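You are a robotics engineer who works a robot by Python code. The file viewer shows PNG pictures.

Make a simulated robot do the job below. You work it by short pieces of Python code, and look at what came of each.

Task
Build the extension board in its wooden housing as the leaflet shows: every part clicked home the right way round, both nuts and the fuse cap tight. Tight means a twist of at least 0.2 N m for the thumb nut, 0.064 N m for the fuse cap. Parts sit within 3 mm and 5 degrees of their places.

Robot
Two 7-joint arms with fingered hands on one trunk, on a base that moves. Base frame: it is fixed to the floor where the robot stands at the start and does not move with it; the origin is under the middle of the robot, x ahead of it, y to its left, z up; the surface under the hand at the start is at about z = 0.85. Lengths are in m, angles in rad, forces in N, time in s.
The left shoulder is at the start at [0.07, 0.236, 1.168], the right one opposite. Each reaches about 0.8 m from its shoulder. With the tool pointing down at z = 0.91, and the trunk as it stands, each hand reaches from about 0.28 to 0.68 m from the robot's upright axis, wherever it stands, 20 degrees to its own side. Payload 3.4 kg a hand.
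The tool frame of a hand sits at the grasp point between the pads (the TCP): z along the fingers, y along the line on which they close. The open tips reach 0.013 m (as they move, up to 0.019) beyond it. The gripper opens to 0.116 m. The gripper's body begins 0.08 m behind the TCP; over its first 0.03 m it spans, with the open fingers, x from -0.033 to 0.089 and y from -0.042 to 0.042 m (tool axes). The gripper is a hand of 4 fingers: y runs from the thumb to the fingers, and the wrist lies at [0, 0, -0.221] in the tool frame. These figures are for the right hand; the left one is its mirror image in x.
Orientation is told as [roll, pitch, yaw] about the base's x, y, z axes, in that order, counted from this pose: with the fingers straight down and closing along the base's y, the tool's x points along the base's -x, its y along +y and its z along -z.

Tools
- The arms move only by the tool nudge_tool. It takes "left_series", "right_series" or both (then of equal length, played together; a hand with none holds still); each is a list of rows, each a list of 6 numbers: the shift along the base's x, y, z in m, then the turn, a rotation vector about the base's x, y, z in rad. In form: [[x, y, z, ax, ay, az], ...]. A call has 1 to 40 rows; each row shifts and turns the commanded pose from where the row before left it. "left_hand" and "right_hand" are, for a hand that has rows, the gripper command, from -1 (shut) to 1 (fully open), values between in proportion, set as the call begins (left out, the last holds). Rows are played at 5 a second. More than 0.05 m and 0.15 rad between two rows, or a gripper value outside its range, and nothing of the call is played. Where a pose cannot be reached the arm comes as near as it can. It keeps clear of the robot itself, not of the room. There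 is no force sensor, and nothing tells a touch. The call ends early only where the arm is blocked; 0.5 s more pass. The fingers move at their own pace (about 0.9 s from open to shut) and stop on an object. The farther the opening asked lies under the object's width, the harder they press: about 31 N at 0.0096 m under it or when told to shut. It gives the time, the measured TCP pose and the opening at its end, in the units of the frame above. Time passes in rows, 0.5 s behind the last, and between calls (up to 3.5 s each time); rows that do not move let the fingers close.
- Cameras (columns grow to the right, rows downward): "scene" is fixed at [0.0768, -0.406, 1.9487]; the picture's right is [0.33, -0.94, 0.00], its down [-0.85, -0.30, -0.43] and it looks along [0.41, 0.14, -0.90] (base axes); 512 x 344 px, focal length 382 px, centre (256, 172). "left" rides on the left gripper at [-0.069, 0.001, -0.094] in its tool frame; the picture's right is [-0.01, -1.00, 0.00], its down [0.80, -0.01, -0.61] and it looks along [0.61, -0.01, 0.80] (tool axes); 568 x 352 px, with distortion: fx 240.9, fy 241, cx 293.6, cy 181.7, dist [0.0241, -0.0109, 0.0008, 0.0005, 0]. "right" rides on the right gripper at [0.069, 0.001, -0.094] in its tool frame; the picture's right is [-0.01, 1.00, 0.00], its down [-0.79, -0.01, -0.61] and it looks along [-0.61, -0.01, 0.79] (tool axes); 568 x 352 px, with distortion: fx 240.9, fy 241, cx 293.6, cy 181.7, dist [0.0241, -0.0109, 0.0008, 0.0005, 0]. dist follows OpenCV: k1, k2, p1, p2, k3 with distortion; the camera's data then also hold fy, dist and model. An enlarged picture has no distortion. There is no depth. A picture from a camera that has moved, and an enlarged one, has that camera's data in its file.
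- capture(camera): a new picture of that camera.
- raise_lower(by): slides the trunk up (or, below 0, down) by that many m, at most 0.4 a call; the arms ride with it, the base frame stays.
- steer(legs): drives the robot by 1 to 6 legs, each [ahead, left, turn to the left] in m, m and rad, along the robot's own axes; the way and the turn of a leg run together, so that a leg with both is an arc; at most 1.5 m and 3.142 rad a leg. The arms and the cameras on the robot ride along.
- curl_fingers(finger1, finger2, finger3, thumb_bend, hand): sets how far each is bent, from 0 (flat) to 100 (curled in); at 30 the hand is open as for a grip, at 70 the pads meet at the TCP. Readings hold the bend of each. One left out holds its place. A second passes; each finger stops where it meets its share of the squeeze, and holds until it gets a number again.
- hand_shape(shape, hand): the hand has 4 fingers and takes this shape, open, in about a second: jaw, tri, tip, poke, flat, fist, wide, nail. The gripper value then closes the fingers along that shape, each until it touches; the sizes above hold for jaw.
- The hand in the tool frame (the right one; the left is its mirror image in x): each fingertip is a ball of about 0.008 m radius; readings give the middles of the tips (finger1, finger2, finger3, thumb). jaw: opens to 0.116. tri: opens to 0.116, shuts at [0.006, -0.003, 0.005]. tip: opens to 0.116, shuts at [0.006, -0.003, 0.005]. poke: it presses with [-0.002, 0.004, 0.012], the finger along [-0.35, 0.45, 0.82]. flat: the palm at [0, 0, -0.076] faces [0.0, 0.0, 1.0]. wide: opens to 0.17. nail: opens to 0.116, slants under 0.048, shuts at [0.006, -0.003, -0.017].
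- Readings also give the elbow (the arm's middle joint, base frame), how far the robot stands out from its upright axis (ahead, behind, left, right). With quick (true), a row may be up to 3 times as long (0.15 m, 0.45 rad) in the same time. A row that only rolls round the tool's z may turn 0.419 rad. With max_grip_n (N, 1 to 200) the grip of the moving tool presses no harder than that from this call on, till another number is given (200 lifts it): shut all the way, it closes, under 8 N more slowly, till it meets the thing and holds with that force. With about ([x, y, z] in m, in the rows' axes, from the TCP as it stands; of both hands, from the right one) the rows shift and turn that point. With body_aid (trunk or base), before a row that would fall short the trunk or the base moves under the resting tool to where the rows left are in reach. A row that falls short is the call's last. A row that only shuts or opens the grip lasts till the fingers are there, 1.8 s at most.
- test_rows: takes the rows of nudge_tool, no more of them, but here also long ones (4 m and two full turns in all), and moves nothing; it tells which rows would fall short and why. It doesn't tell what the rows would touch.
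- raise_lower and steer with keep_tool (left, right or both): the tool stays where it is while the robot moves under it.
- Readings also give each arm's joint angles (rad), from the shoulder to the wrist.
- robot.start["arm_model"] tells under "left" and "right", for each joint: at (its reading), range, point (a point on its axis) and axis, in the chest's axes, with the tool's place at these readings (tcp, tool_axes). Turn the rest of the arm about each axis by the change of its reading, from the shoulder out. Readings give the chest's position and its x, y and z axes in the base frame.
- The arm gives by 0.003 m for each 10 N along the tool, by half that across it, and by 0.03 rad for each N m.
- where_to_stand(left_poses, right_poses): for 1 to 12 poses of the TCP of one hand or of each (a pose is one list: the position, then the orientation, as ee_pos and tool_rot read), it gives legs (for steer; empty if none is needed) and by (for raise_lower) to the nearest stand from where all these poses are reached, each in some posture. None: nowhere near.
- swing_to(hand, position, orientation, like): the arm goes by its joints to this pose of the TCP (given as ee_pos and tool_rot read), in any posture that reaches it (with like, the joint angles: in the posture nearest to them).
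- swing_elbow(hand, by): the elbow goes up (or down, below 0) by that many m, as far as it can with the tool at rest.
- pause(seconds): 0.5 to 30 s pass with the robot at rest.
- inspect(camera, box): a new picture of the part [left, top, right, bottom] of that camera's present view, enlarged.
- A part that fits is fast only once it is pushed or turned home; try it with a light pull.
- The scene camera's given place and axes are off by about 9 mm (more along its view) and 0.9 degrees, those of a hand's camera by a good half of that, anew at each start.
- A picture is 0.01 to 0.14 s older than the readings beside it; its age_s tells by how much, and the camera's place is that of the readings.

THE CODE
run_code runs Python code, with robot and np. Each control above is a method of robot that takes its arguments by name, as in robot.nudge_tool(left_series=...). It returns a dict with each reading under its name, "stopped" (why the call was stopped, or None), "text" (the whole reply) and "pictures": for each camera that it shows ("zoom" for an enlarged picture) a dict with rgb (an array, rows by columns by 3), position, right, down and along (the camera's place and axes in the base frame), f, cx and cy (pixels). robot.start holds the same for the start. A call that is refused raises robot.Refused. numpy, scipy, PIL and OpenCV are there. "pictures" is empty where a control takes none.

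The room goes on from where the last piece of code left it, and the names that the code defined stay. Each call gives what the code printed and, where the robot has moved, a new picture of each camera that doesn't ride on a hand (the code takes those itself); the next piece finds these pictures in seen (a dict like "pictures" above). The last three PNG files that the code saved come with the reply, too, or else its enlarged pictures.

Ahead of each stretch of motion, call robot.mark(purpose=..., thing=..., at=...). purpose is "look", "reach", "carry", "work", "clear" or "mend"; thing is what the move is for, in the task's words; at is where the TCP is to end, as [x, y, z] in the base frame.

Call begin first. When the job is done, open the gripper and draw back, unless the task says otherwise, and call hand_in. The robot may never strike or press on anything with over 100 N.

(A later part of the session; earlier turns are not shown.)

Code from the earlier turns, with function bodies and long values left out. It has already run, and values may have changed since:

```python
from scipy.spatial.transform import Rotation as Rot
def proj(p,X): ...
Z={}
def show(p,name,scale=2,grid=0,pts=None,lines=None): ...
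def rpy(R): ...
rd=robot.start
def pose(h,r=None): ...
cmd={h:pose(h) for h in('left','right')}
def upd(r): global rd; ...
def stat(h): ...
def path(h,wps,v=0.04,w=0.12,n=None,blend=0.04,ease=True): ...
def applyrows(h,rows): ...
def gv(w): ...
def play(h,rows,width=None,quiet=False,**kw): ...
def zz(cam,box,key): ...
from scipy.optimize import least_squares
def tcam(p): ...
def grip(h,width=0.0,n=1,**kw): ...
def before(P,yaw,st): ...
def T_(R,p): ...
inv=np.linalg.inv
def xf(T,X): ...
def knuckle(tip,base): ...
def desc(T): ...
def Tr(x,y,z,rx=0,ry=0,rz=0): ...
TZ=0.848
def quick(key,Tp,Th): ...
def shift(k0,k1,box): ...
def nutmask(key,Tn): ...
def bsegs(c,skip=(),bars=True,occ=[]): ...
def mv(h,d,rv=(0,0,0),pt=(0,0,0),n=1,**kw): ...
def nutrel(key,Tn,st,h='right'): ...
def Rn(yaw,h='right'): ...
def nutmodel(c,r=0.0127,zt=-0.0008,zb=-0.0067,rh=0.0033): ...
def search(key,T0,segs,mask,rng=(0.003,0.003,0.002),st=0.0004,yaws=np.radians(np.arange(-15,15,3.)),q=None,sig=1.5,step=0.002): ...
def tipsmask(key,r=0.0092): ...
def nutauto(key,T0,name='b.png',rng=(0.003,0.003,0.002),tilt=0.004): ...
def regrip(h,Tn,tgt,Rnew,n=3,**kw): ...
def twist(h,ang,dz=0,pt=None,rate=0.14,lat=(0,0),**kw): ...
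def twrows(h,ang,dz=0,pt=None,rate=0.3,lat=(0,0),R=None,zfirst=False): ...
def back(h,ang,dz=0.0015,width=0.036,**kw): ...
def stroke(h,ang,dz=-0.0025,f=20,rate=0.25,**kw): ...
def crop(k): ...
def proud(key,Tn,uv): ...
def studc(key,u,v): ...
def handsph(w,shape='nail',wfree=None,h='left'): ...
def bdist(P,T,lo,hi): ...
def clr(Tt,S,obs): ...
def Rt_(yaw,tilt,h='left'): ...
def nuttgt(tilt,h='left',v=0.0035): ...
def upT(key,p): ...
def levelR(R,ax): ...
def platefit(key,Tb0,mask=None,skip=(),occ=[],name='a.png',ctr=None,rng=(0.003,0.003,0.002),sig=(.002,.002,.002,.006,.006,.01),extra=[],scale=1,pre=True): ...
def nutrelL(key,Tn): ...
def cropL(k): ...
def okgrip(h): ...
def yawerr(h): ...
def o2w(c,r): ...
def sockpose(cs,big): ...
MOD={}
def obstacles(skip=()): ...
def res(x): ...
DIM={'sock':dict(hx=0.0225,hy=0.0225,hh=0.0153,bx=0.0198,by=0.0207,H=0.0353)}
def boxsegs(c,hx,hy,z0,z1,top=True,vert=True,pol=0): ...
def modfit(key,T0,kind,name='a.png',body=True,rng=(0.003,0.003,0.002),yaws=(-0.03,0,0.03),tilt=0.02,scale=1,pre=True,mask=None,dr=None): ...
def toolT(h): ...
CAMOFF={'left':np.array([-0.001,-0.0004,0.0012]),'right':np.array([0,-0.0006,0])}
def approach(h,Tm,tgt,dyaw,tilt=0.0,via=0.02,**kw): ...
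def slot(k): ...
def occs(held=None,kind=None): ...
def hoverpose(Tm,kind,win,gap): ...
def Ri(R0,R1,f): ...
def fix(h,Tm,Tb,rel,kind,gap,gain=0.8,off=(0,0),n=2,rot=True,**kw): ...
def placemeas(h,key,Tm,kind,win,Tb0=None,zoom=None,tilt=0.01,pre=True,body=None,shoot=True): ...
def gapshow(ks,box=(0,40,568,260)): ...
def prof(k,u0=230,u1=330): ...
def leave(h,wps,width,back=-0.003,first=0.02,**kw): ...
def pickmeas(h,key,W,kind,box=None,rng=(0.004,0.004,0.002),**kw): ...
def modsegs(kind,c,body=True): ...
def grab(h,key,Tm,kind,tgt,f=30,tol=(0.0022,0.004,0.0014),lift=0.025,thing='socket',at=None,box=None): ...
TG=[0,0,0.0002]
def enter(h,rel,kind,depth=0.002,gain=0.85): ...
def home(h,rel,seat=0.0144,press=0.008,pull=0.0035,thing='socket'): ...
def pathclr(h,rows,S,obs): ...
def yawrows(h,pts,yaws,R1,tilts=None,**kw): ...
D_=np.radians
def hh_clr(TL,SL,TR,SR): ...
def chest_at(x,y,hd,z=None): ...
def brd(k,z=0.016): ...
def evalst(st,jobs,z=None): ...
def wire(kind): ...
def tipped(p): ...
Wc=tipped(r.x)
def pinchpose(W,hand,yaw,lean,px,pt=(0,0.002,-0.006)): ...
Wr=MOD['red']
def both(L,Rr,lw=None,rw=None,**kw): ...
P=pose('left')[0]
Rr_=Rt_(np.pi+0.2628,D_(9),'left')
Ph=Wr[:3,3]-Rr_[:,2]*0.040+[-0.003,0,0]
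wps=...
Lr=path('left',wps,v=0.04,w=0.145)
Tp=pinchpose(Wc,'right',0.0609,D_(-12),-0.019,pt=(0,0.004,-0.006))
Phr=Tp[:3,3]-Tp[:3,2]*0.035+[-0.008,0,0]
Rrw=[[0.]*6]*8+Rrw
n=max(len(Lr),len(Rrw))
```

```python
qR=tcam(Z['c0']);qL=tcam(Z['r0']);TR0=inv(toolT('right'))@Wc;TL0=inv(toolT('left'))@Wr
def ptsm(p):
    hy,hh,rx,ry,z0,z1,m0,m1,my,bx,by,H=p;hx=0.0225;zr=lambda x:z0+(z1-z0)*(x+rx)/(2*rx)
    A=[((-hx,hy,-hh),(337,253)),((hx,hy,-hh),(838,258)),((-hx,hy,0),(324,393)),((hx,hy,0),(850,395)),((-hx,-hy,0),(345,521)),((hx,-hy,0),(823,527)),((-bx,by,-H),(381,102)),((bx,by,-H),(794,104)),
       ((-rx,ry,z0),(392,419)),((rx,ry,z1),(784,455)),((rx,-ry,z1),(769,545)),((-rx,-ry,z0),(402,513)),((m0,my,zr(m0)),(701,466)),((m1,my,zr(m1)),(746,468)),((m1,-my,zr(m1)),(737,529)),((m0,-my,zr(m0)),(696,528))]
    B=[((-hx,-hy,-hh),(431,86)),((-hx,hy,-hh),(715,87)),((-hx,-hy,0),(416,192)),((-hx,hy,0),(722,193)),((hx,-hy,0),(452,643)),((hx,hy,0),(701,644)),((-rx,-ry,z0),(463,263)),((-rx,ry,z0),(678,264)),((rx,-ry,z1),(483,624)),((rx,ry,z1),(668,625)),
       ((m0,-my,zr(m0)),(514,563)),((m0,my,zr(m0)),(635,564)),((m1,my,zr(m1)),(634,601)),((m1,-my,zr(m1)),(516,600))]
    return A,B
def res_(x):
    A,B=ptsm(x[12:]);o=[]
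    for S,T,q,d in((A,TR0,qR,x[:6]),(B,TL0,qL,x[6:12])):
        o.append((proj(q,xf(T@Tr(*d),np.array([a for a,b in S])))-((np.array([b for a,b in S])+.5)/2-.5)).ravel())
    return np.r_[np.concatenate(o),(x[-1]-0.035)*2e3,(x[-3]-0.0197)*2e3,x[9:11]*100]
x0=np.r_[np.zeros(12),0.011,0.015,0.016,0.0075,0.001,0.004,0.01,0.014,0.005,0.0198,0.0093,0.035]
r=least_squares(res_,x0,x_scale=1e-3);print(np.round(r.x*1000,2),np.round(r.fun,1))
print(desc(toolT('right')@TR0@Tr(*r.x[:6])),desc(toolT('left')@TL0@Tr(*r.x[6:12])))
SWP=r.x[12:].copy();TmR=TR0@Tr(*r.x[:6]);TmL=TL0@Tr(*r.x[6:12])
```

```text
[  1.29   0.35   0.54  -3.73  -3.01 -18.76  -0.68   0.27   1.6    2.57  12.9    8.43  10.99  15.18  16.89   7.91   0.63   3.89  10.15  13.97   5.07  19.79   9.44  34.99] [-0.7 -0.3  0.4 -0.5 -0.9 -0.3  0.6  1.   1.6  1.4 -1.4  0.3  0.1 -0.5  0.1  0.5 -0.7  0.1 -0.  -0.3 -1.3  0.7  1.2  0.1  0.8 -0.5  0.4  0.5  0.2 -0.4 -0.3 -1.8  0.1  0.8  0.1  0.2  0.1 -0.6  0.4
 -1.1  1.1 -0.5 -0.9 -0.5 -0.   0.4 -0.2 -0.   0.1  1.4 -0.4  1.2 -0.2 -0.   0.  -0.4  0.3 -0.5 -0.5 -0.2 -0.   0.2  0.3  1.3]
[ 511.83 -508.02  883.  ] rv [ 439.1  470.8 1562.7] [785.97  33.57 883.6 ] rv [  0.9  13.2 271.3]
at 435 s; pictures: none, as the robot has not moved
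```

```python
def swtop(c):
    rx,ry,z0,z1,m0,m1,my=0.0169,0.0079,0.0006,0.0039,0.01015,0.01397,0.00507;zr=lambda x:z0+(z1-z0)*(x+rx)/(2*rx)
    def q4(x0,x1,y):
        P=[(x0,-y,zr(x0)),(x1,-y,zr(x1)),(x1,y,zr(x1)),(x0,y,zr(x0))];return [(P[i],P[(i+1)%4],0) for i in range(4)]
    return q4(-rx,rx,ry)+q4(m0,m1,my)
DIM['sw']={'hx':0.0225,'hy':0.011,'hh':0.0152,'bx':0.0198,'by':0.0094,'H':0.0351,'over':0.004,'top':swtop,'occ':[(Tr(0,0,0.00225,0,-0.0973,0),(-0.0175,-0.0085,-0.004),(0.0175,0.0085,0.0006))]}
TmR=modfit('c0',TmR,'sw',tilt=0.02,pre=False,name=None);TmL=modfit('r0',TmL,'sw',tilt=0.003,pre=False,name=None)
TtR=toolT('right');Wc=TtR@TmR;TtL=toolT('left');Wr=TtL@TmL;MOD['swC']=Wc;MOD['red']=Wr;print(desc(Wc),desc(Wr))
yc=np.arctan2(Wc[1,0],Wc[0,0])-np.pi/2
Tp=pinchpose(Wc,'right',yc,D_(-12),-0.019,pt=(0,0.0035,-0.0065));PR=Tp[:3,3]-Tp[:3,:3]@CAMOFF['right']+(cmd['right'][0]-TtR[:3,3])
tgtr=[0,0,-0.0008];RL=Rt_(np.arctan2(Wr[1,0],Wr[0,0])+np.pi,D_(9),'left');PL=Wr[:3,3]-RL@(np.array(tgtr)+CAMOFF['left'])+(cmd['left'][0]-TtL[:3,3])
Rrw=path('right',[(PR,Tp[:3,:3])],n=5);Lr=path('left',[(PL,RL)],n=5)
print(pathclr('right',Rrw,handsph(0.064,'jaw',h='right'),obstacles(('swC',))),pathclr('left',Lr,handsph(0.038,'jaw'),obstacles(('red',))))
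robot.mark(purpose='reach',thing='white switch (right hand) and red switch (left hand)',at=[float(x) for x in Tp[:3,3]])
both(Lr,Rrw)
TmL=pickmeas('left','r1',Wr,'sw',box=[170,70,420,225],rng=(0.003,0.003,0.002));os.rename('a.png','b.png') if 'os' in globals() else __import__('os').rename('a.png','b.png')
print('left off',np.round((TmL[:3,3]-tgtr-CAMOFF['left'])*1000,1))
TmR=pickmeas('right','c1',Wc,'sw',box=[165,120,415,275],rng=(0.003,0.003,0.002),tilt=0.01)
print('pinch pt',np.round(xf(TmR,np.array([0,0.0035,-0.0065]))*1000,1),rd['right_fingertips'])
```

```text
fit n=278 med=0.052mm inl=0.96 dx=[ -0.    0.2  -0.  -11.5   1.4  -3.5]
  fit n=247 med=0.031mm inl=0.94 dx=[-0.5 -0.   0.5 -1.5 -7.3  0.4]
[ 511.66 -508.08  883.11] rv [ 428.2  463.3 1561.7] [785.48  33.41 884.1 ] rv [  0.4   5.7 271.7]
{'leaf': 2.6} {'wall': 8.1}
left pos [0.7833 0.0332 0.8845] rot [-0.002  0.151 -2.872] err mm [-2.7  0.1  0.3] erot [ 0.     0.006 -0.002] w 0.0376 q [1.618, 1.299, -1.738, 1.545, -1.698, 1.386, 2.73]
right pos [ 0.4879 -0.5087  0.8863] rot [-0.006  0.213  0.043] err mm [ 1.2  1.7 -1.2] erot [-0.006  0.003  0.003] w 0.0638 q [1.475, 0.209, -1.508, 0.838, -1.684, 1.749, 1.527]
  search 1.91 [-0.5 -0.5  0. ] 0
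  fit n=247 med=0.026mm inl=0.89 dx=[ 0.2  0.1 -0.4  1.  -0.8  1.2]
 in tool [0.34 0.29 1.45] world [785.32  32.95 883.74] rv [  1.5   5.  272.9]
left off [1.3 0.7 1.1]
  search 1.83 [ 0. -1.  0.] 0
  fit n=274 med=0.049mm inl=0.96 dx=[-0.2  0.9  0.5  0.7 -1.7  1.7]
 in tool [-24.81  -0.23  -1.74] world [ 512.   -508.29  883.44] rv [ 430.5  462.3 1562.7]
pinch pt [-19.3  -0.2   3.1] [[0.0192, 0.0389, 0.0059], [-0.0187, 0.0406, 0.0057], [-0.0192, -0.0406, 0.0046], [0.0192, -0.0397, 0.0051]]
at 437 s; pictures: scene, b.png, a.png
```

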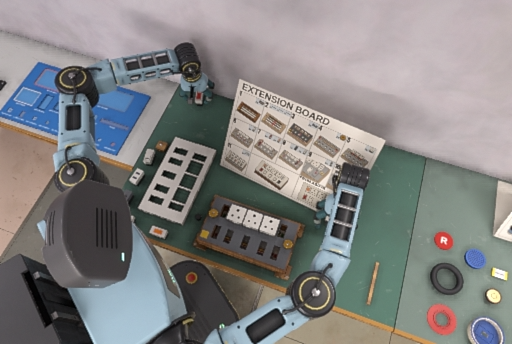

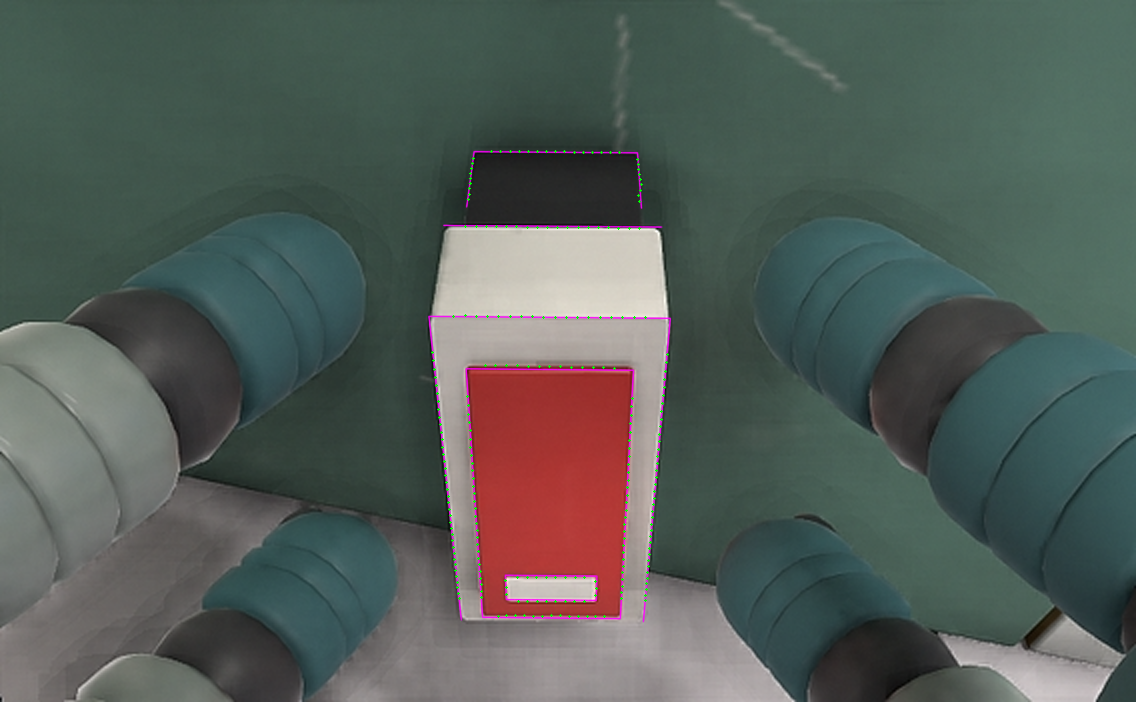

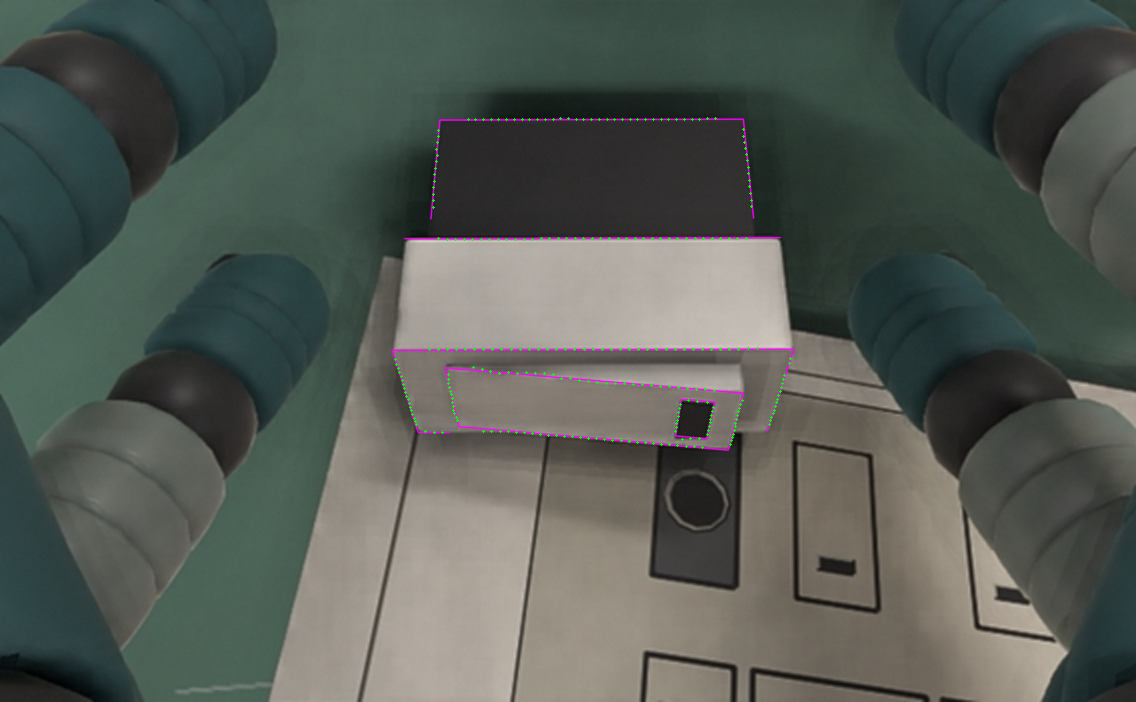

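```python
Wc=toolT('right')@TmR;zt=xf(Wc,np.array([[x,-0.0094,-0.0351] for x in(-0.0198,0.0198)]))[:,2];print('table',zt)
d=cmd['left'][1]@np.array([0.0012,0.0005,0.0011])
both([[float(d[0]),float(d[1]),float(d[2]),0,0,0],[0.]*6,[0.]*6,[0.]*6],[[0.]*6]*4,lw=0.0,rw=0.035,max_grip_n=24)
print(rd['left_fingertips'],rd['right_fingertips'])
robot.mark(purpose='mend',thing='white switch',at=[0.455,-0.555,0.875])
both([[0,0,.004,0,0,0],[-0.003,0,.008,0,0,0],[-0.008,0,.012,0,0,0]],[[-0.001,0,0.002,0,0,0],[-0.005,0,0.005,0,0,0],[-0.008,-0.002,0.005,0,0,0]])
zz('left',[170,70,420,225],'r2');TmL=modfit('r2',TmL,'sw',scale=2,name='b.png');print(desc(TmL),desc(toolT('left')@TmL))
zz('right',[165,120,415,275],'c2');TmR=modfit('c2',TmR,'sw',scale=2,name='a.png',tilt=0.03);print(desc(TmR),desc(toolT('right')@TmR))
```

```text
table [0.849  0.8486]
left pos [0.7851 0.0333 0.8834] rot [-0.002  0.151 -2.872] err mm [-2.3  0.3  0.1] erot [ 0.     0.006 -0.002] w 0.0166 q [1.616, 1.295, -1.738, 1.534, -1.698, 1.382, 2.724]
right pos [ 0.4878 -0.5086  0.8868] rot [-0.006  0.213  0.043] err mm [ 1.1  1.8 -0.7] erot [-0.006  0.003  0.003] w 0.0355 q [1.475, 0.211, -1.508, 0.84, -1.682, 1.749, 1.529]
[[-0.0193, 0.0185, 0.0035], [0.0191, 0.0168, 0.0052], [0.0189, -0.0148, 0.0036], [-0.0188, -0.0149, 0.0035]] [[0.0189, 0.0249, 0.0049], [-0.0197, 0.029, 0.0053], [-0.0184, -0.0285, 0.0056], [0.0192, -0.0249, 0.0048]]
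left pos [0.7747 0.0355 0.9064] rot [-0.002  0.154 -2.873] err mm [-1.7  2.5 -0.9] erot [ 0.001  0.003 -0.003] w 0.0167 q [1.653, 1.333, -1.709, 1.6, -1.698, 1.45, 2.744]
right pos [ 0.474  -0.5121  0.8985] rot [-0.008  0.213  0.043] err mm [ 1.3  0.3 -1. ] erot [-0.008  0.003  0.003] w 0.0355 q [1.489, 0.29, -1.496, 0.967, -1.67, 1.777, 1.576]
  search 1.92 [-1.5 -1.   1.5] 0
  fit n=164 med=0.032mm inl=0.87 dx=[-0.2  0.1  0.4 26.3  5.2 32.8]
[-1.02  1.18 -0.7 ] rv [-3101.4    51.2  -254.2] [774.64  33.53 907.63] rv [ 27.3  13.5 304.5]
  search 1.74 [-0.5  1.   0.5] -2
  fit n=245 med=0.056mm inl=0.93 dx=[ 0.  -0.8 -0.6  1.1 -4.4 29. ]
[-24.63  -0.74  -1.74] rv [-2022.5 -2035.7   366. ] [ 497.98 -511.22  896.42] rv [ 432.9  459.9 1561.1]
at 440 s; pictures: scene, b.png, a.png
```

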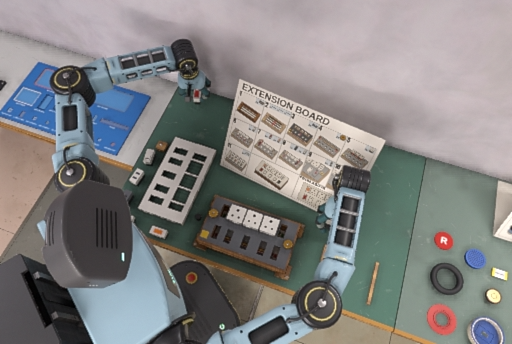

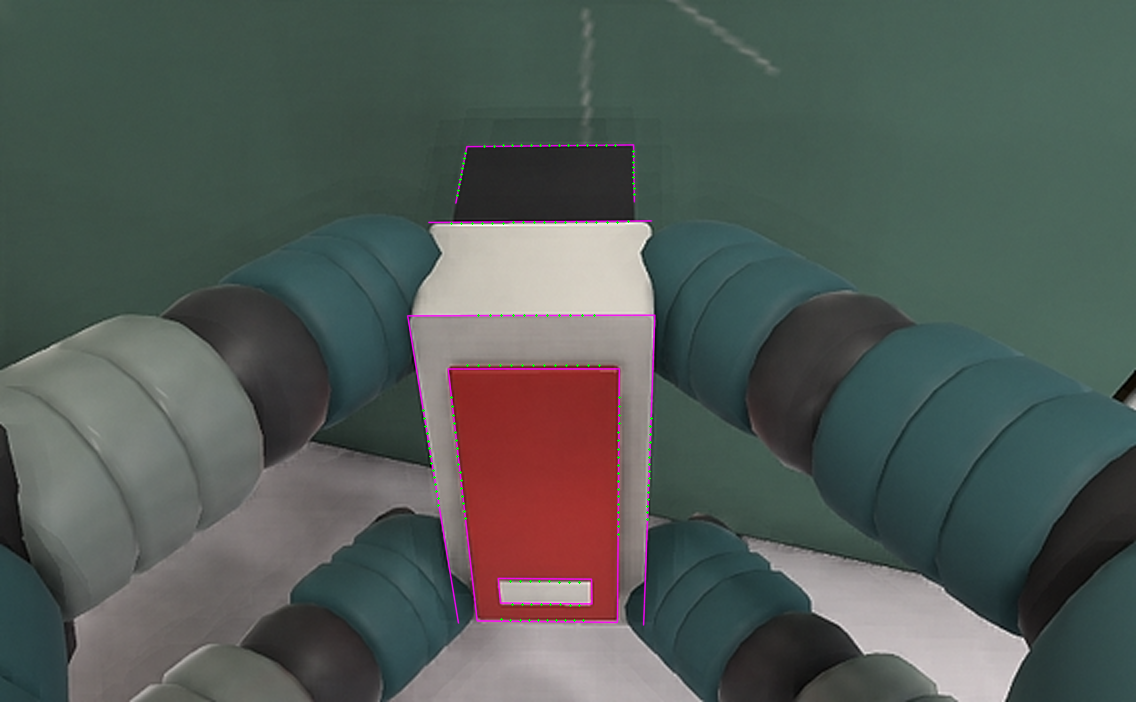

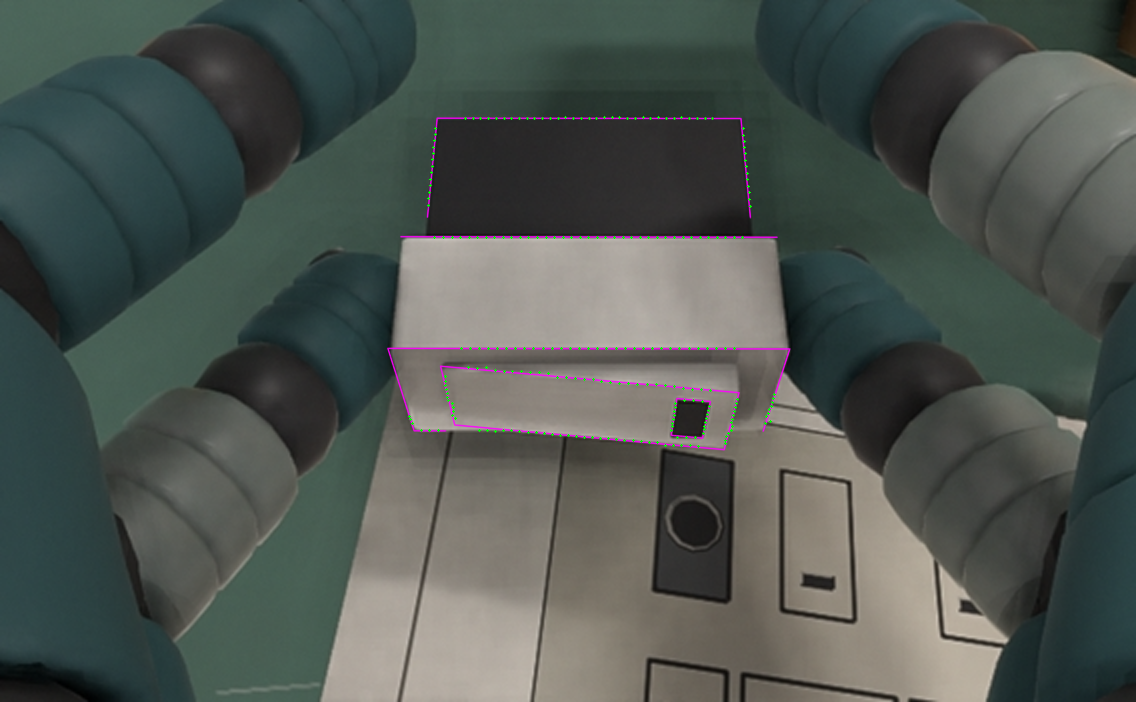

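```python
MOD.pop('red');MOD.pop('swC')
J2=[('left','s0',brd('s0'),180,9),('left','usb',(0.44,0.077,0.893),-90,-20),('left','hold',(0.369,0.08,0.893),-90,-20),('left','b4',brd('b4')+[0,-0.019,0.006],-90,-20),('left','s4',brd('s4')+[0,-0.019,0.006],-90,-20),('left','fuse',(0.575,0.063,0.875),-90,-10),('left','fuse2',brd('s4')+[0,-0.019,0.02],-90,-10),('right','cap',(0.387,-0.1235,0.86),180,0),('right','s4',brd('s4'),180,0),('left','cover',(0.484,-0.02,0.87),0,0)]
for st in[(-0.03,-0.34,0),(-0.04,-0.31,0.1)]: evalst(st,J2)
evalst((-0.01,0.03,0),[('left','park',(0.39,0.39,0.98),y,9) for y in(180,210,240)]+[('right','or',(0.321,-0.04,0.893),180,-20),('right','b0',brd('b0')+[0,0.019,0.006],-90,-20)])
```

```text
(-0.03, -0.34, 0)
  left s0 [ 1.37  0.88 -1.4   2.27 -1.82  1.63  2.93] 0.0 [0.23 0.09 1.11]
  left usb [ 0.92  1.24 -0.86  1.41 -1.43  1.59 -3.  ] 10.4 [0.14 0.15 1.09]
  left hold [ 0.53  1.57 -0.64  1.72 -1.24  1.41 -3.  ] 10.0 [0.07 0.17 1.14]
  left b4 [ 1.47  0.34 -1.5   1.64 -1.57  1.28 -1.86] 0.0 [ 0.3  -0.04  1.12]
  left s4 [ 1.47  0.4  -1.52  1.91 -1.63  1.27 -1.64] 0.0 [ 0.3  -0.02  1.11]
  left fuse [ 1.44  0.59 -1.42  0.45 -1.52  1.54  2.99] 0.0 [0.28 0.03 1.11]
  left fuse2 [ 1.59  0.27 -1.56  1.81 -1.55  1.41 -1.61] 0.0 [ 0.31 -0.05  1.15]
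  right cap [ 1.45 -0.4  -1.66  0.67 -1.62  1.47 -0.34] 100.0 [ 0.28 -0.44  1.11]
  right s4 [ 1.52  0.49 -1.55  1.97 -1.61  1.58 -0.09] 0.0 [ 0.29 -0.68  1.13]
  left cover [ 1.33  0.98 -1.39  1.53 -1.71  1.54 -1.03] 0.0 [0.21 0.11 1.1 ]
(-0.04, -0.31, 0.1)
  left s0 [ 1.41  0.61 -1.45  2.09 -1.83  1.63  2.92] 0.0 [0.23 0.09 1.1 ]
  left usb [ 1.22  1.04 -1.19  1.34 -1.42  1.55 -2.98] 0.0 [0.14 0.17 1.1 ]
  left hold [ 0.94  1.29 -0.95  1.68 -1.4   1.52 -2.91] 0.0 [0.07 0.2  1.1 ]
  left b4 [ 1.51  0.06 -1.54  1.36 -1.51  1.26 -1.96] 0.0 [ 0.28 -0.05  1.12]
  left s4 [ 1.52  0.15 -1.57  1.68 -1.57  1.23 -1.73] 0.0 [ 0.28 -0.02  1.13]
  left fuse [ 1.48  0.22 -1.43  0.07 -1.54  1.53  2.87] 18.7 [ 0.27 -0.01  1.12]
  left fuse2 [ 1.62  0.02 -1.59  1.55 -1.5   1.38 -1.71] 0.0 [ 0.28 -0.06  1.15]
  right cap [ 1.49 -0.25 -1.68  1.01 -1.59  1.45 -0.21] 0.0 [ 0.3  -0.41  1.12]
  right s4 [ 1.46  0.74 -1.49  2.11 -1.63  1.62 -0.11] 0.0 [ 0.29 -0.67  1.12]
  left cover [ 1.42  0.71 -1.5   1.36 -1.68  1.52 -1.02] 0.0 [0.21 0.11 1.11]
(-0.01, 0.03, 0)
  left park [ 0.84  1.51 -0.63  2.15 -1.58  1.65  2.19] 0.0 [0.1  0.54 1.13]
  left park [ 0.94  1.44 -0.71  2.16 -1.66  1.75  2.76] 0.0 [0.12 0.54 1.13]
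  left park [ 1.08  1.37 -0.85  2.12 -1.69  1.85 -2.98] 0.0 [0.13 0.53 1.12]
  right or [ 1.39  0.64 -1.59  2.45 -2.11  1.68  0.22] 0.0 [ 0.29 -0.34  1.1 ]
  right b0 [ 1.09  1.17 -1.07  1.99 -1.46  1.45 -2.38] 0.0 [ 0.18 -0.44  1.1 ]
at 440 s; pictures: none, as the robot has not moved
```

```python
C1=(-0.03,0.04,0.0)
Pp,yp=before((0.39,0.41,0.97),D_(205),C1);print(Pp,np.degrees(yp))
Lr=path('left',[((0.74,0.03,0.945),None),(Pp,Rt_(yp,D_(9),'left'))],v=0.025,w=0.1)
Wd=Tr(0.47,-0.565,0.8488+0.0351,0,0,D_(55));Td=Wd@inv(TmR);Pd=Td[:3,3]+(cmd['right'][0]-pose('right')[0])*[1,1,1]
Rrw=path('right',[(Pd+[0,0,0.014],Td[:3,:3]),(Pd+[0,0,0.003],Td[:3,:3])],v=0.02,w=0.11,blend=0.01)
print(len(Lr),len(Rrw),Pd,rpy(Td[:3,:3]),pathclr('left',Lr,handsph(0.017,'jaw'),obstacles()),pathclr('right',Rrw,handsph(0.04,'jaw',h='right'),obstacles()))
print('lowest',xf(Td,handsph(0.034,'jaw',h='right')[:,:3])[:,2].min())
# the switch itself along the way
p,R=cmd['right'];p=p.copy();m=[]
for r_ in Rrw:
    p=p+r_[:3];R=Rot.from_rotvec(r_[3:]).as_matrix()@R;X=xf(T_(R,p)@TmR,np.concatenate([np.array(l) for l in wire('sw')]));m.append((X[:,2].min()-TZ,bdist(X,*obstacles()['leaf']).min()))
print(np.round(np.array(m)*1000).T)
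n=max(len(Lr),len(Rrw));t=robot.test_rows(left_series=Lr+[[0.]*6]*(n-len(Lr)),right_series=Rrw+[[0.]*6]*(n-len(Rrw)))['text'];print(t[:100])
if t.startswith('every row'):
    robot.mark(purpose='mend',thing='white switch',at=[float(x) for x in Td[:3,3]])
    both(Lr,Rrw)
    zz('right',[130,80,450,280],'c3');TmR=modfit('c3',TmR,'sw',scale=2,name='a.png',tilt=0.03);print(desc(TmR),desc(toolT('right')@TmR))
```

```text
[ 0.6622 -0.0112  0.97  ] 169.13284202481046
9 11 [ 0.4506 -0.5519  0.8747] [-0.0035 -0.3548 -0.6037] {'wall': 21.6} {'leaf': 17.3}
lowest 0.8471814087574054
[[13. 13. 12. 12. 12. 13. 13. 14. 15. 11.  5.]
 [16. 18. 20. 18. 17. 16. 15. 16. 20. 21. 20.]]
every row is in reach
left fingertips at the last pose, as now bent (base frame): [[0.639, -0.025, 0
left pos [ 0.6594 -0.0114  0.9729] rot [0.    0.154 2.952] err mm [-2.8 -0.2  2.9] erot [0.001 0.003 0.   ] w 0.0167 q [1.737, 1.466, -1.578, 2.087, -1.613, 1.621, 2.621]
right pos [ 0.4509 -0.5522  0.878 ] rot [-0.004 -0.354 -0.605] err mm [ 0.3 -0.3  0.3] erot [ 0.     0.001 -0.001] w 0.0351 q [1.34, 0.806, -1.445, 1.707, -2.018, 1.33, 2.484]
  search 1.79 [0.  0.5 0.5] 0
  fit n=240 med=0.057mm inl=0.82 dx=[-0.2 -0.7 -0.5  9.6 -0.2 -0.1]
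[-24.84  -0.95  -1.65] rv [-2016.9 -2030.4   375.2] [ 469.16 -566.19  887.82] rv [  8.1   6.7 959. ]
at 444 s; pictures: scene, a.png
```

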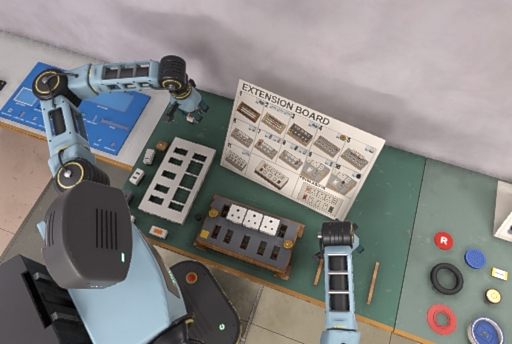

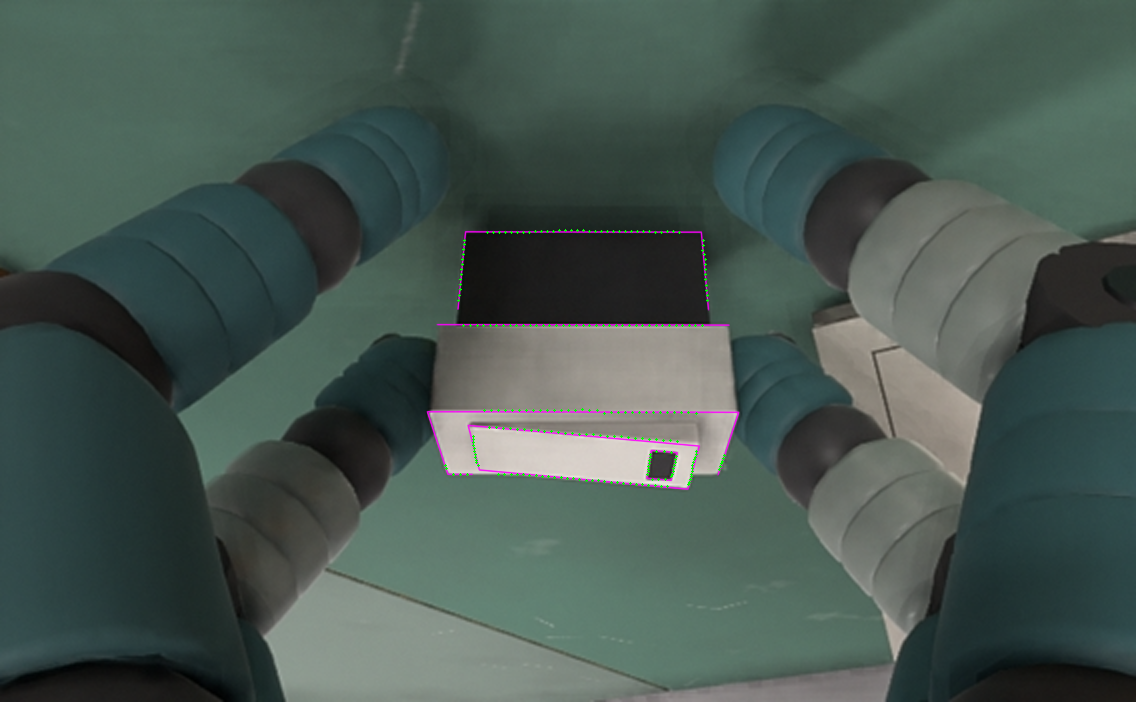

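```python
def handsph(w,shape='nail',wfree=None,h='left'):
    S=[];cs=-1 if h=='left' else 1
    for sx in(1,-1):
        ww=w if (sx==cs or wfree is None) else wfree
        for sy in(1,-1):
            z=-0.017 if shape=='nail' else 0.005
            t=np.array([sx*0.019,sy*(ww/2+0.0078),z]);b=np.array([sx*0.019,sy*0.029,-0.08]);k=knuckle(t,b)+[0,sy*0.001,0];u=(k-t)/np.linalg.norm(k-t);dj=t+u*0.019
            for s in np.linspace(0,1,5): S+=[(*(t+s*(dj-t)),0.0082+0.001*s),(*(dj+s*(k-dj)),0.0105),(*(k+s*(b-k)),0.0118)]
            S+=[(*(k+[d,0,0]),0.011) for d in(-0.003,0.003)]
            S+=[(*(t+[d,0,0.0115 if shape=='nail' else 0.0105]),0.0008) for d in(-0.004,0.004)]
    S+=[(x,y,z,0.015) for x in(-0.019,0,0.019) for y in(-0.028,0,0.028) for z in(-0.092,-0.11)]
    S+=[(0,0,z,0.04) for z in(-0.135,-0.16)]+[(0,0,-0.221,0.06)]
    S+=[(cs*0.075,0,-0.103,0.018),(cs*0.06,0,-0.125,0.012)]
    return np.array(S)
W=toolT('right')@TmR
play('right',[[0,0,-0.0025,0,0,0],[0,0,-0.0015,0,0,0]])
Tt=toolT('right');W=Tt@TmR;yw=np.arctan2(W[1,0],W[0,0]);Wc=Tr(W[0,3],W[1,3],0.8839,0,0,yw);MOD['swC']=Wc;print(desc(W))
off=cmd['right'][0]-Tt[:3,3];Pg=Wc[:3,3]+[0,0,0.0002]+off-Rt_(yw,0,'right')@CAMOFF['right']
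rows=[[0.]*6,[0,0,0.001,0,0,0]]
cmd['right']=(cmd['right'][0]+[0,0,0.001],cmd['right'][1]);rows+=path('right',[(Pg+[0,0,0.002],Rt_(yw-D_(72),D_(3),'right')),(Pg,Rt_(yw,0,'right'))],v=0.02,w=0.145,blend=0.002);cmd['right']=(cmd['right'][0]-[0,0,0.001],cmd['right'][1])
cl=pathclr('right',rows,handsph(0.064,'jaw',h='right'),obstacles());print(len(rows),cl)
if cl.get('swC',99)>4 and cl.get('leaf',99)>5:
    robot.mark(purpose='reach',thing='white switch',at=[float(x) for x in Wc[:3,3]])
    play('right',rows,width=0.064)
    TmR=pickmeas('right','c4',Wc,'sw',box=[165,75,415,230])
```

```text
right pos [ 0.4511 -0.5517  0.875 ] rot [-0.004 -0.355 -0.605] err mm [0.5 0.2 1.3] erot [-0.001  0.    -0.001] w 0.0351 q [1.333, 0.805, -1.449, 1.703, -2.023, 1.321, 2.484]
[ 469.72 -566.33  885.12] rv [  7.    6.3 958.9]
16 {'leaf': 8.0, 'swC': 5.1}
right pos [ 0.4688 -0.5664  0.8833] rot [0.001 0.002 0.958] err mm [ 0.5 -1.2  0.4] erot [-0.001  0.002 -0.001] w 0.064 q [1.443, 0.508, -1.464, 1.117, -1.691, 1.562, 0.59]
  search 1.91 [ 0.5  3.  -0.5] 0
  fit n=265 med=0.031mm inl=0.97 dx=[-0.6 -0.1  1.  -1.8  2.2  2.6]
 in tool [-1.06  1.3  -0.35] world [ 467.24 -564.77  884.35] rv [ -2.7   1.2 961.4]
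at 450 s; pictures: scene, a.png
```

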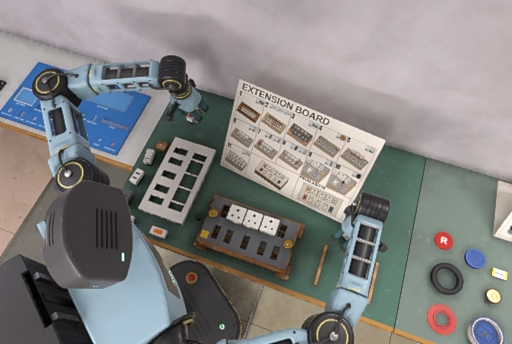

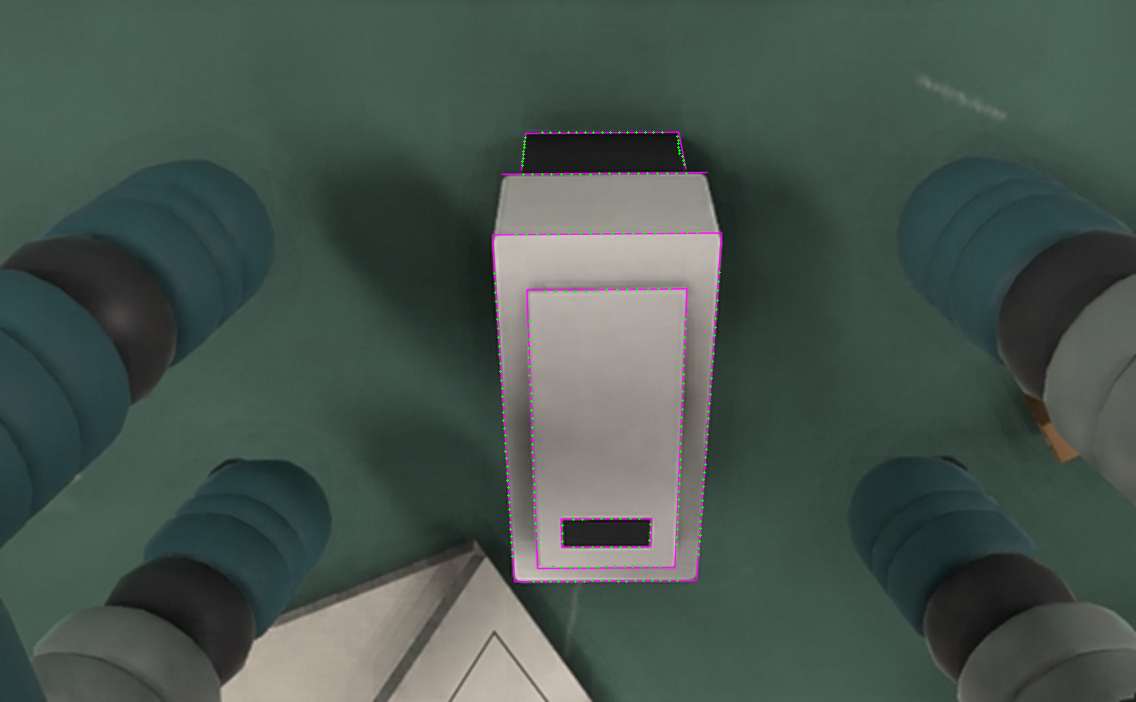

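```python
e=TmR[:3,3]-np.array(TG)-CAMOFF['right'];d=cmd['right'][1]@e*0.9
play('right',[[float(d[0]),float(d[1]),float(d[2]),0,0,0]],width=0.031)
grip('right',0.0,max_grip_n=30,quiet=True);print(rd['right_fingertips']);MOD.pop('swC')
Th=hoverpose(Tr(0,0,0)@inv(T_(Rt_(0,0,'right'),[0,0,0])),'sw','s3',0.004)
robot.mark(purpose='carry',thing='white switch',at=[float(x) for x in Th[:3,3]])
play('right',[[0,0,.004,0,0,0],[-0.002,0,.01,0,0,0],[-0.005,0.003,.012,0,0,-0.04]])
zz('right',[165,75,415,230],'c5');TmR=modfit('c5',TmR,'sw',scale=2,name='a.png');print(desc(TmR),desc(toolT('right')@TmR))
```

```text
right pos [ 0.4672 -0.5633  0.8855] rot [0.001 0.001 0.957] err mm [-0.2  0.2  2.1] erot [-0.     0.001 -0.002] w 0.0329 q [1.445, 0.515, -1.463, 1.134, -1.689, 1.564, 0.6]
[[0.0187, 0.014, 0.0032], [-0.0196, 0.0156, 0.0027], [-0.0198, -0.0171, 0.0035], [0.0192, -0.0175, 0.0032]]
right pos [ 0.4597 -0.5613  0.911 ] rot [0.    0.003 0.917] err mm [-0.7 -0.8  1.6] erot [-0.002  0.002 -0.002] w 0.024 q [1.482, 0.553, -1.445, 1.206, -1.672, 1.616, 0.675]
  search 1.77 [-1.  -2.5  0. ] 2
  fit n=182 med=0.047mm inl=0.97 dx=[  0.5   0.1  -0.1 -12.3  21.4   2.9]
[-0.56 -1.1  -0.28] rv [  -52.9 -3117.8   -24.1] [ 460.1  -561.8   912.83] rv [-25.9  16.1 952. ]
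at 453 s; pictures: scene, a.png
```

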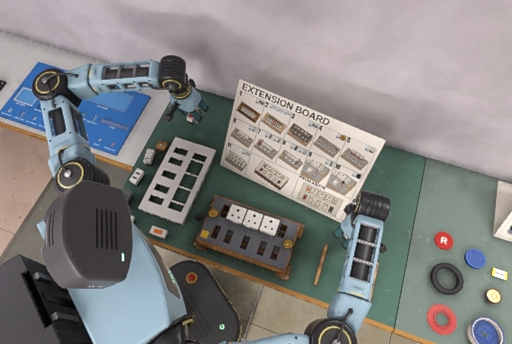

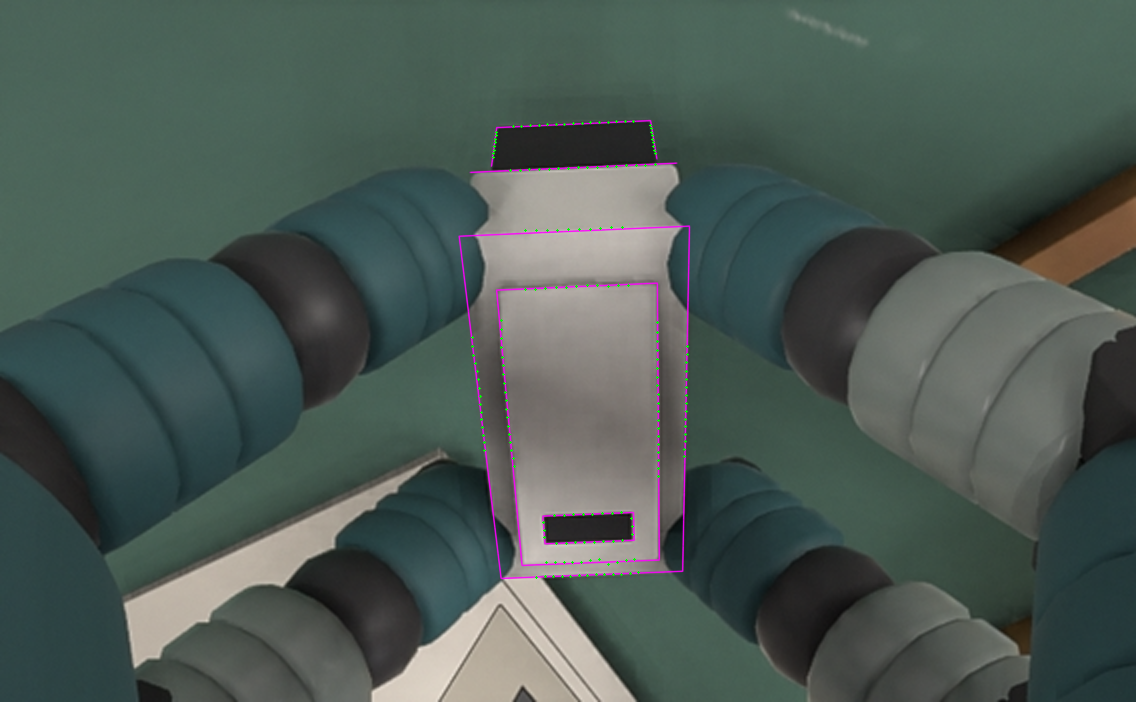

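```python
print(rd['right_fingertips'],rd['right_width'])
Th=hoverpose(TmR,'sw','s3',0.004);Pf=Th[:3,3]+[-0.0005,-0.001,-0.001];Rf=Th[:3,:3]
rows=path('right',[((0.42,-0.50,0.955),Rt_(D_(35),0,'right')),(Pf+[0.005,-0.015,0.02],Rf),(Pf,Rf)],v=0.035,w=0.12,blend=0.025)
print(len(rows),pathclr('right',rows,handsph(0.017,'jaw',h='right'),obstacles()))
play('right',rows)
TmR,Tb,rel=placemeas('right','q3',TmR,'sw','s3')
```

```text
[[0.0187, 0.014, 0.0032], [-0.0196, 0.0156, 0.0027], [-0.0198, -0.0171, 0.0035], [0.0192, -0.0175, 0.0032]] 0.024
11 {}
right pos [ 0.3507 -0.3366  0.9368] rot [ 0.015 -0.019 -0.057] err mm [2.3 0.2 2.8] erot [-0.001  0.004 -0.003] w 0.0239 q [1.457, 0.668, -1.412, 2.168, -1.606, 1.669, 2.492]
  search 1.79 [0. 0. 0.] 0
  fit n=182 med=0.044mm inl=0.92 dx=[ 0.1 -0.  -0.  -6.1  0.4 -6.4]
  search 1.84 [ 0.  -0.8  1.2] 0
  fit n=133 med=0.045mm inl=0.94 dx=[-0.3 -0.1  0.2 -3.2 -0.8 -0.8]
 bottom [ 0.1  -0.16  4.13] top [ 0.27 -0.02 39.23] rv [-4.1  4.7 -7.8] | board [ 383.05 -288.49  897.51] rv [ -3.2  -0.8 -20.3] | in hand [-0.65 -1.14 -0.28]
at 456 s; pictures: scene, a.png
```

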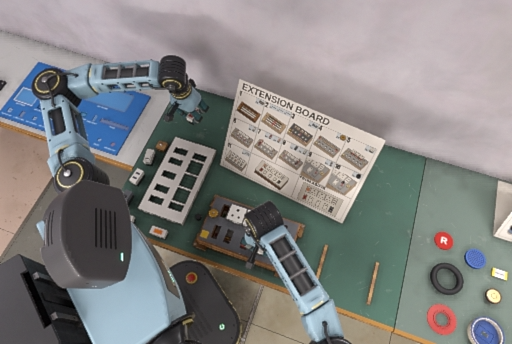

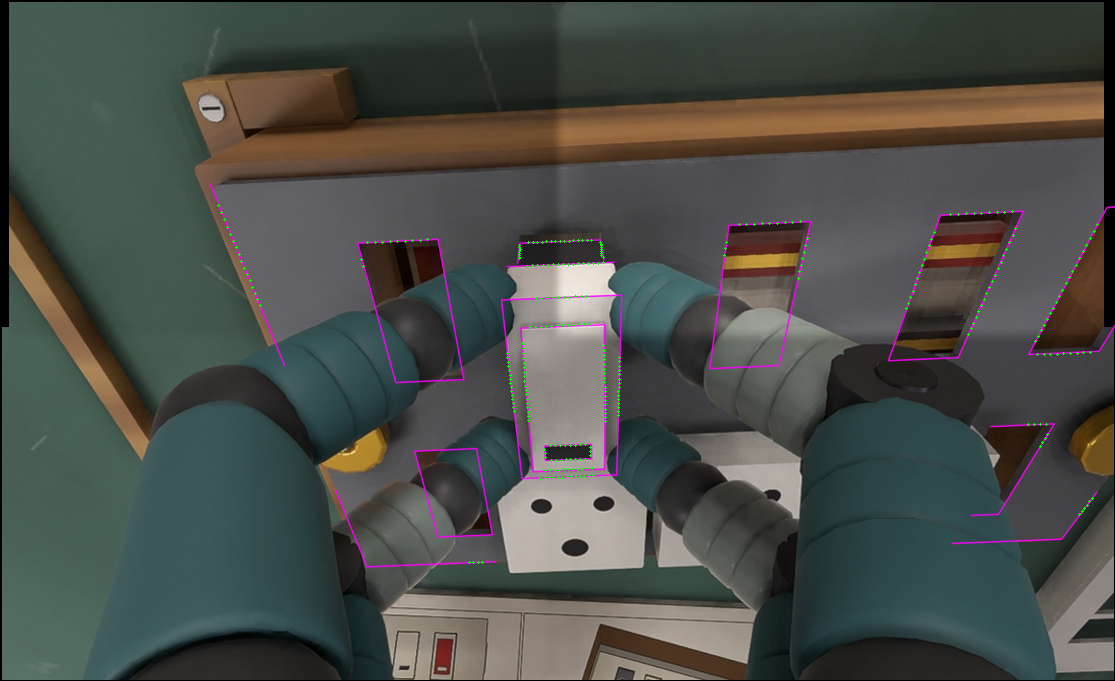

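```python
enter('right',rel,'sw',depth=0.003)
TmR,Tb,rel=placemeas('right','q3b',TmR,'sw','s3',body=False)
```

```text
right pos [ 0.3475 -0.3363  0.9277] rot [ 0.012 -0.022 -0.048] err mm [-0.9  0.4  0.8] erot [-0.004  0.001 -0.002] w 0.0239 q [1.443, 0.67, -1.426, 2.169, -1.625, 1.658, 2.482]
  search 1.87 [ 0.5  0.  -1. ] 0
  fit n=150 med=0.034mm inl=0.94 dx=[-0.5 -0.   1.  -0.3 -1.7 -1.6]
  search 1.83 [-0.4 -0.8  0.8] 0
  fit n=119 med=0.036mm inl=0.92 dx=[-0.2  0.2  0.3 -6.  -2.7 -1.5]
 bottom [-0.25  0.12 -3.85] top [-0.08  0.22 31.25] rv [-2.8  4.7 -0.1] | board [ 382.72 -288.23  897.1 ] rv [ -6.   -2.7 -21. ] | in hand [-0.7  -1.17 -0.25]
at 457 s; pictures: scene, a.png
```

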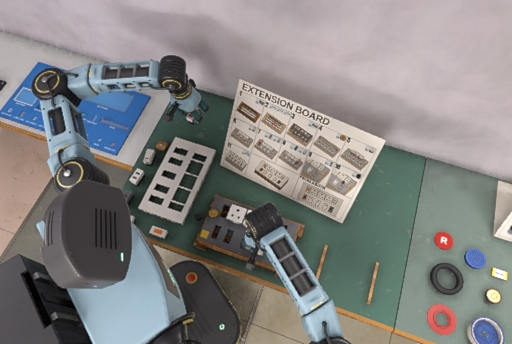

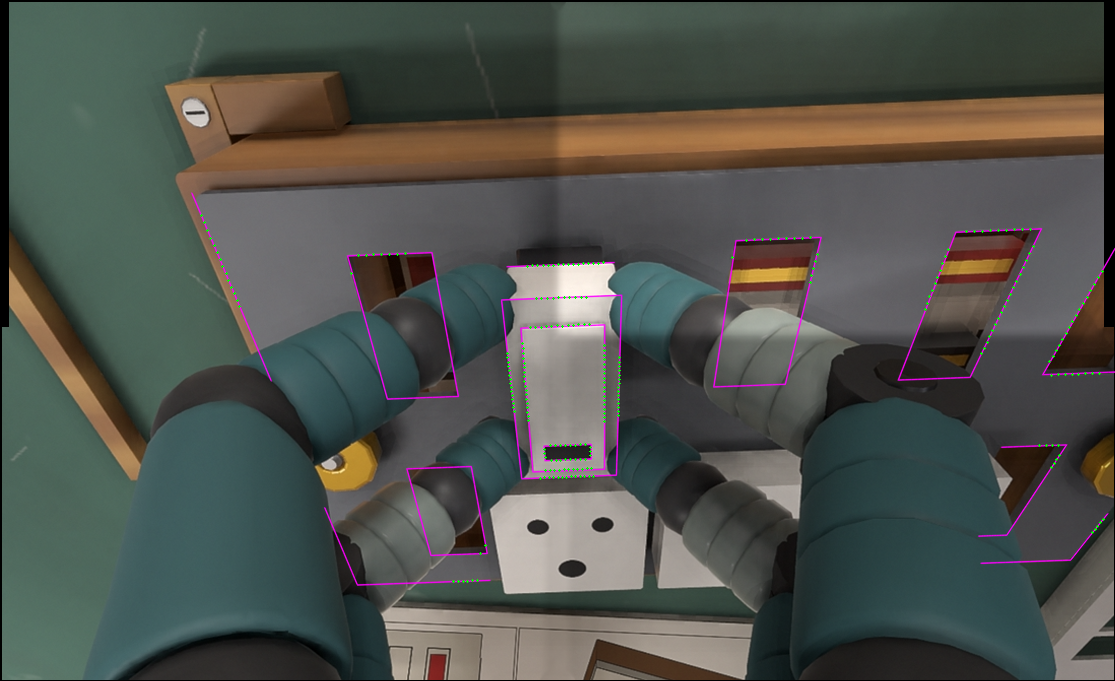

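```python
home('right',rel,seat=0.0148,thing='white switch')
TmR,Tb,rel=placemeas('right','q3c',TmR,'sw','s3',body=False)
```

```text
right pos [ 0.3482 -0.3371  0.9109] rot [ 0.013 -0.024 -0.048] err mm [-0.2 -0.4  8.5] erot [-0.003 -0.001 -0.002] w 0.0248 q [1.41, 0.675, -1.454, 2.166, -1.676, 1.628, 2.473]
right pos [ 0.3477 -0.3368  0.9116] rot [ 0.016 -0.017 -0.047] err mm [-0.7 -0.1 -2.3] erot [ 0.     0.006 -0.001] w 0.0248 q [1.414, 0.675, -1.45, 2.173, -1.667, 1.634, 2.478]
 give [ 0.8  8.5 -2.3] rose 0.7
  search 1.84 [0. 0. 0.] 0
  fit n=144 med=0.044mm inl=0.97 dx=[ 0.1  0.  -0.1  0.1 -0.3  0.1]
  search 1.78 [-0.8 -1.6  0.8] 0
  fit n=107 med=0.034mm inl=0.93 dx=[-0.3  0.3  0.2 -4.4 -0.2 -4.8]
 bottom [  0.22  -0.18 -20.06] top [ 0.33 -0.1  15.04] rv [-2.4  3.3  3.9] | board [ 382.4  -289.03  896.94] rv [ -4.4  -0.2 -24.3] | in hand [-0.8  -1.15 -0.1 ]
at 460 s; pictures: scene, a.png
```

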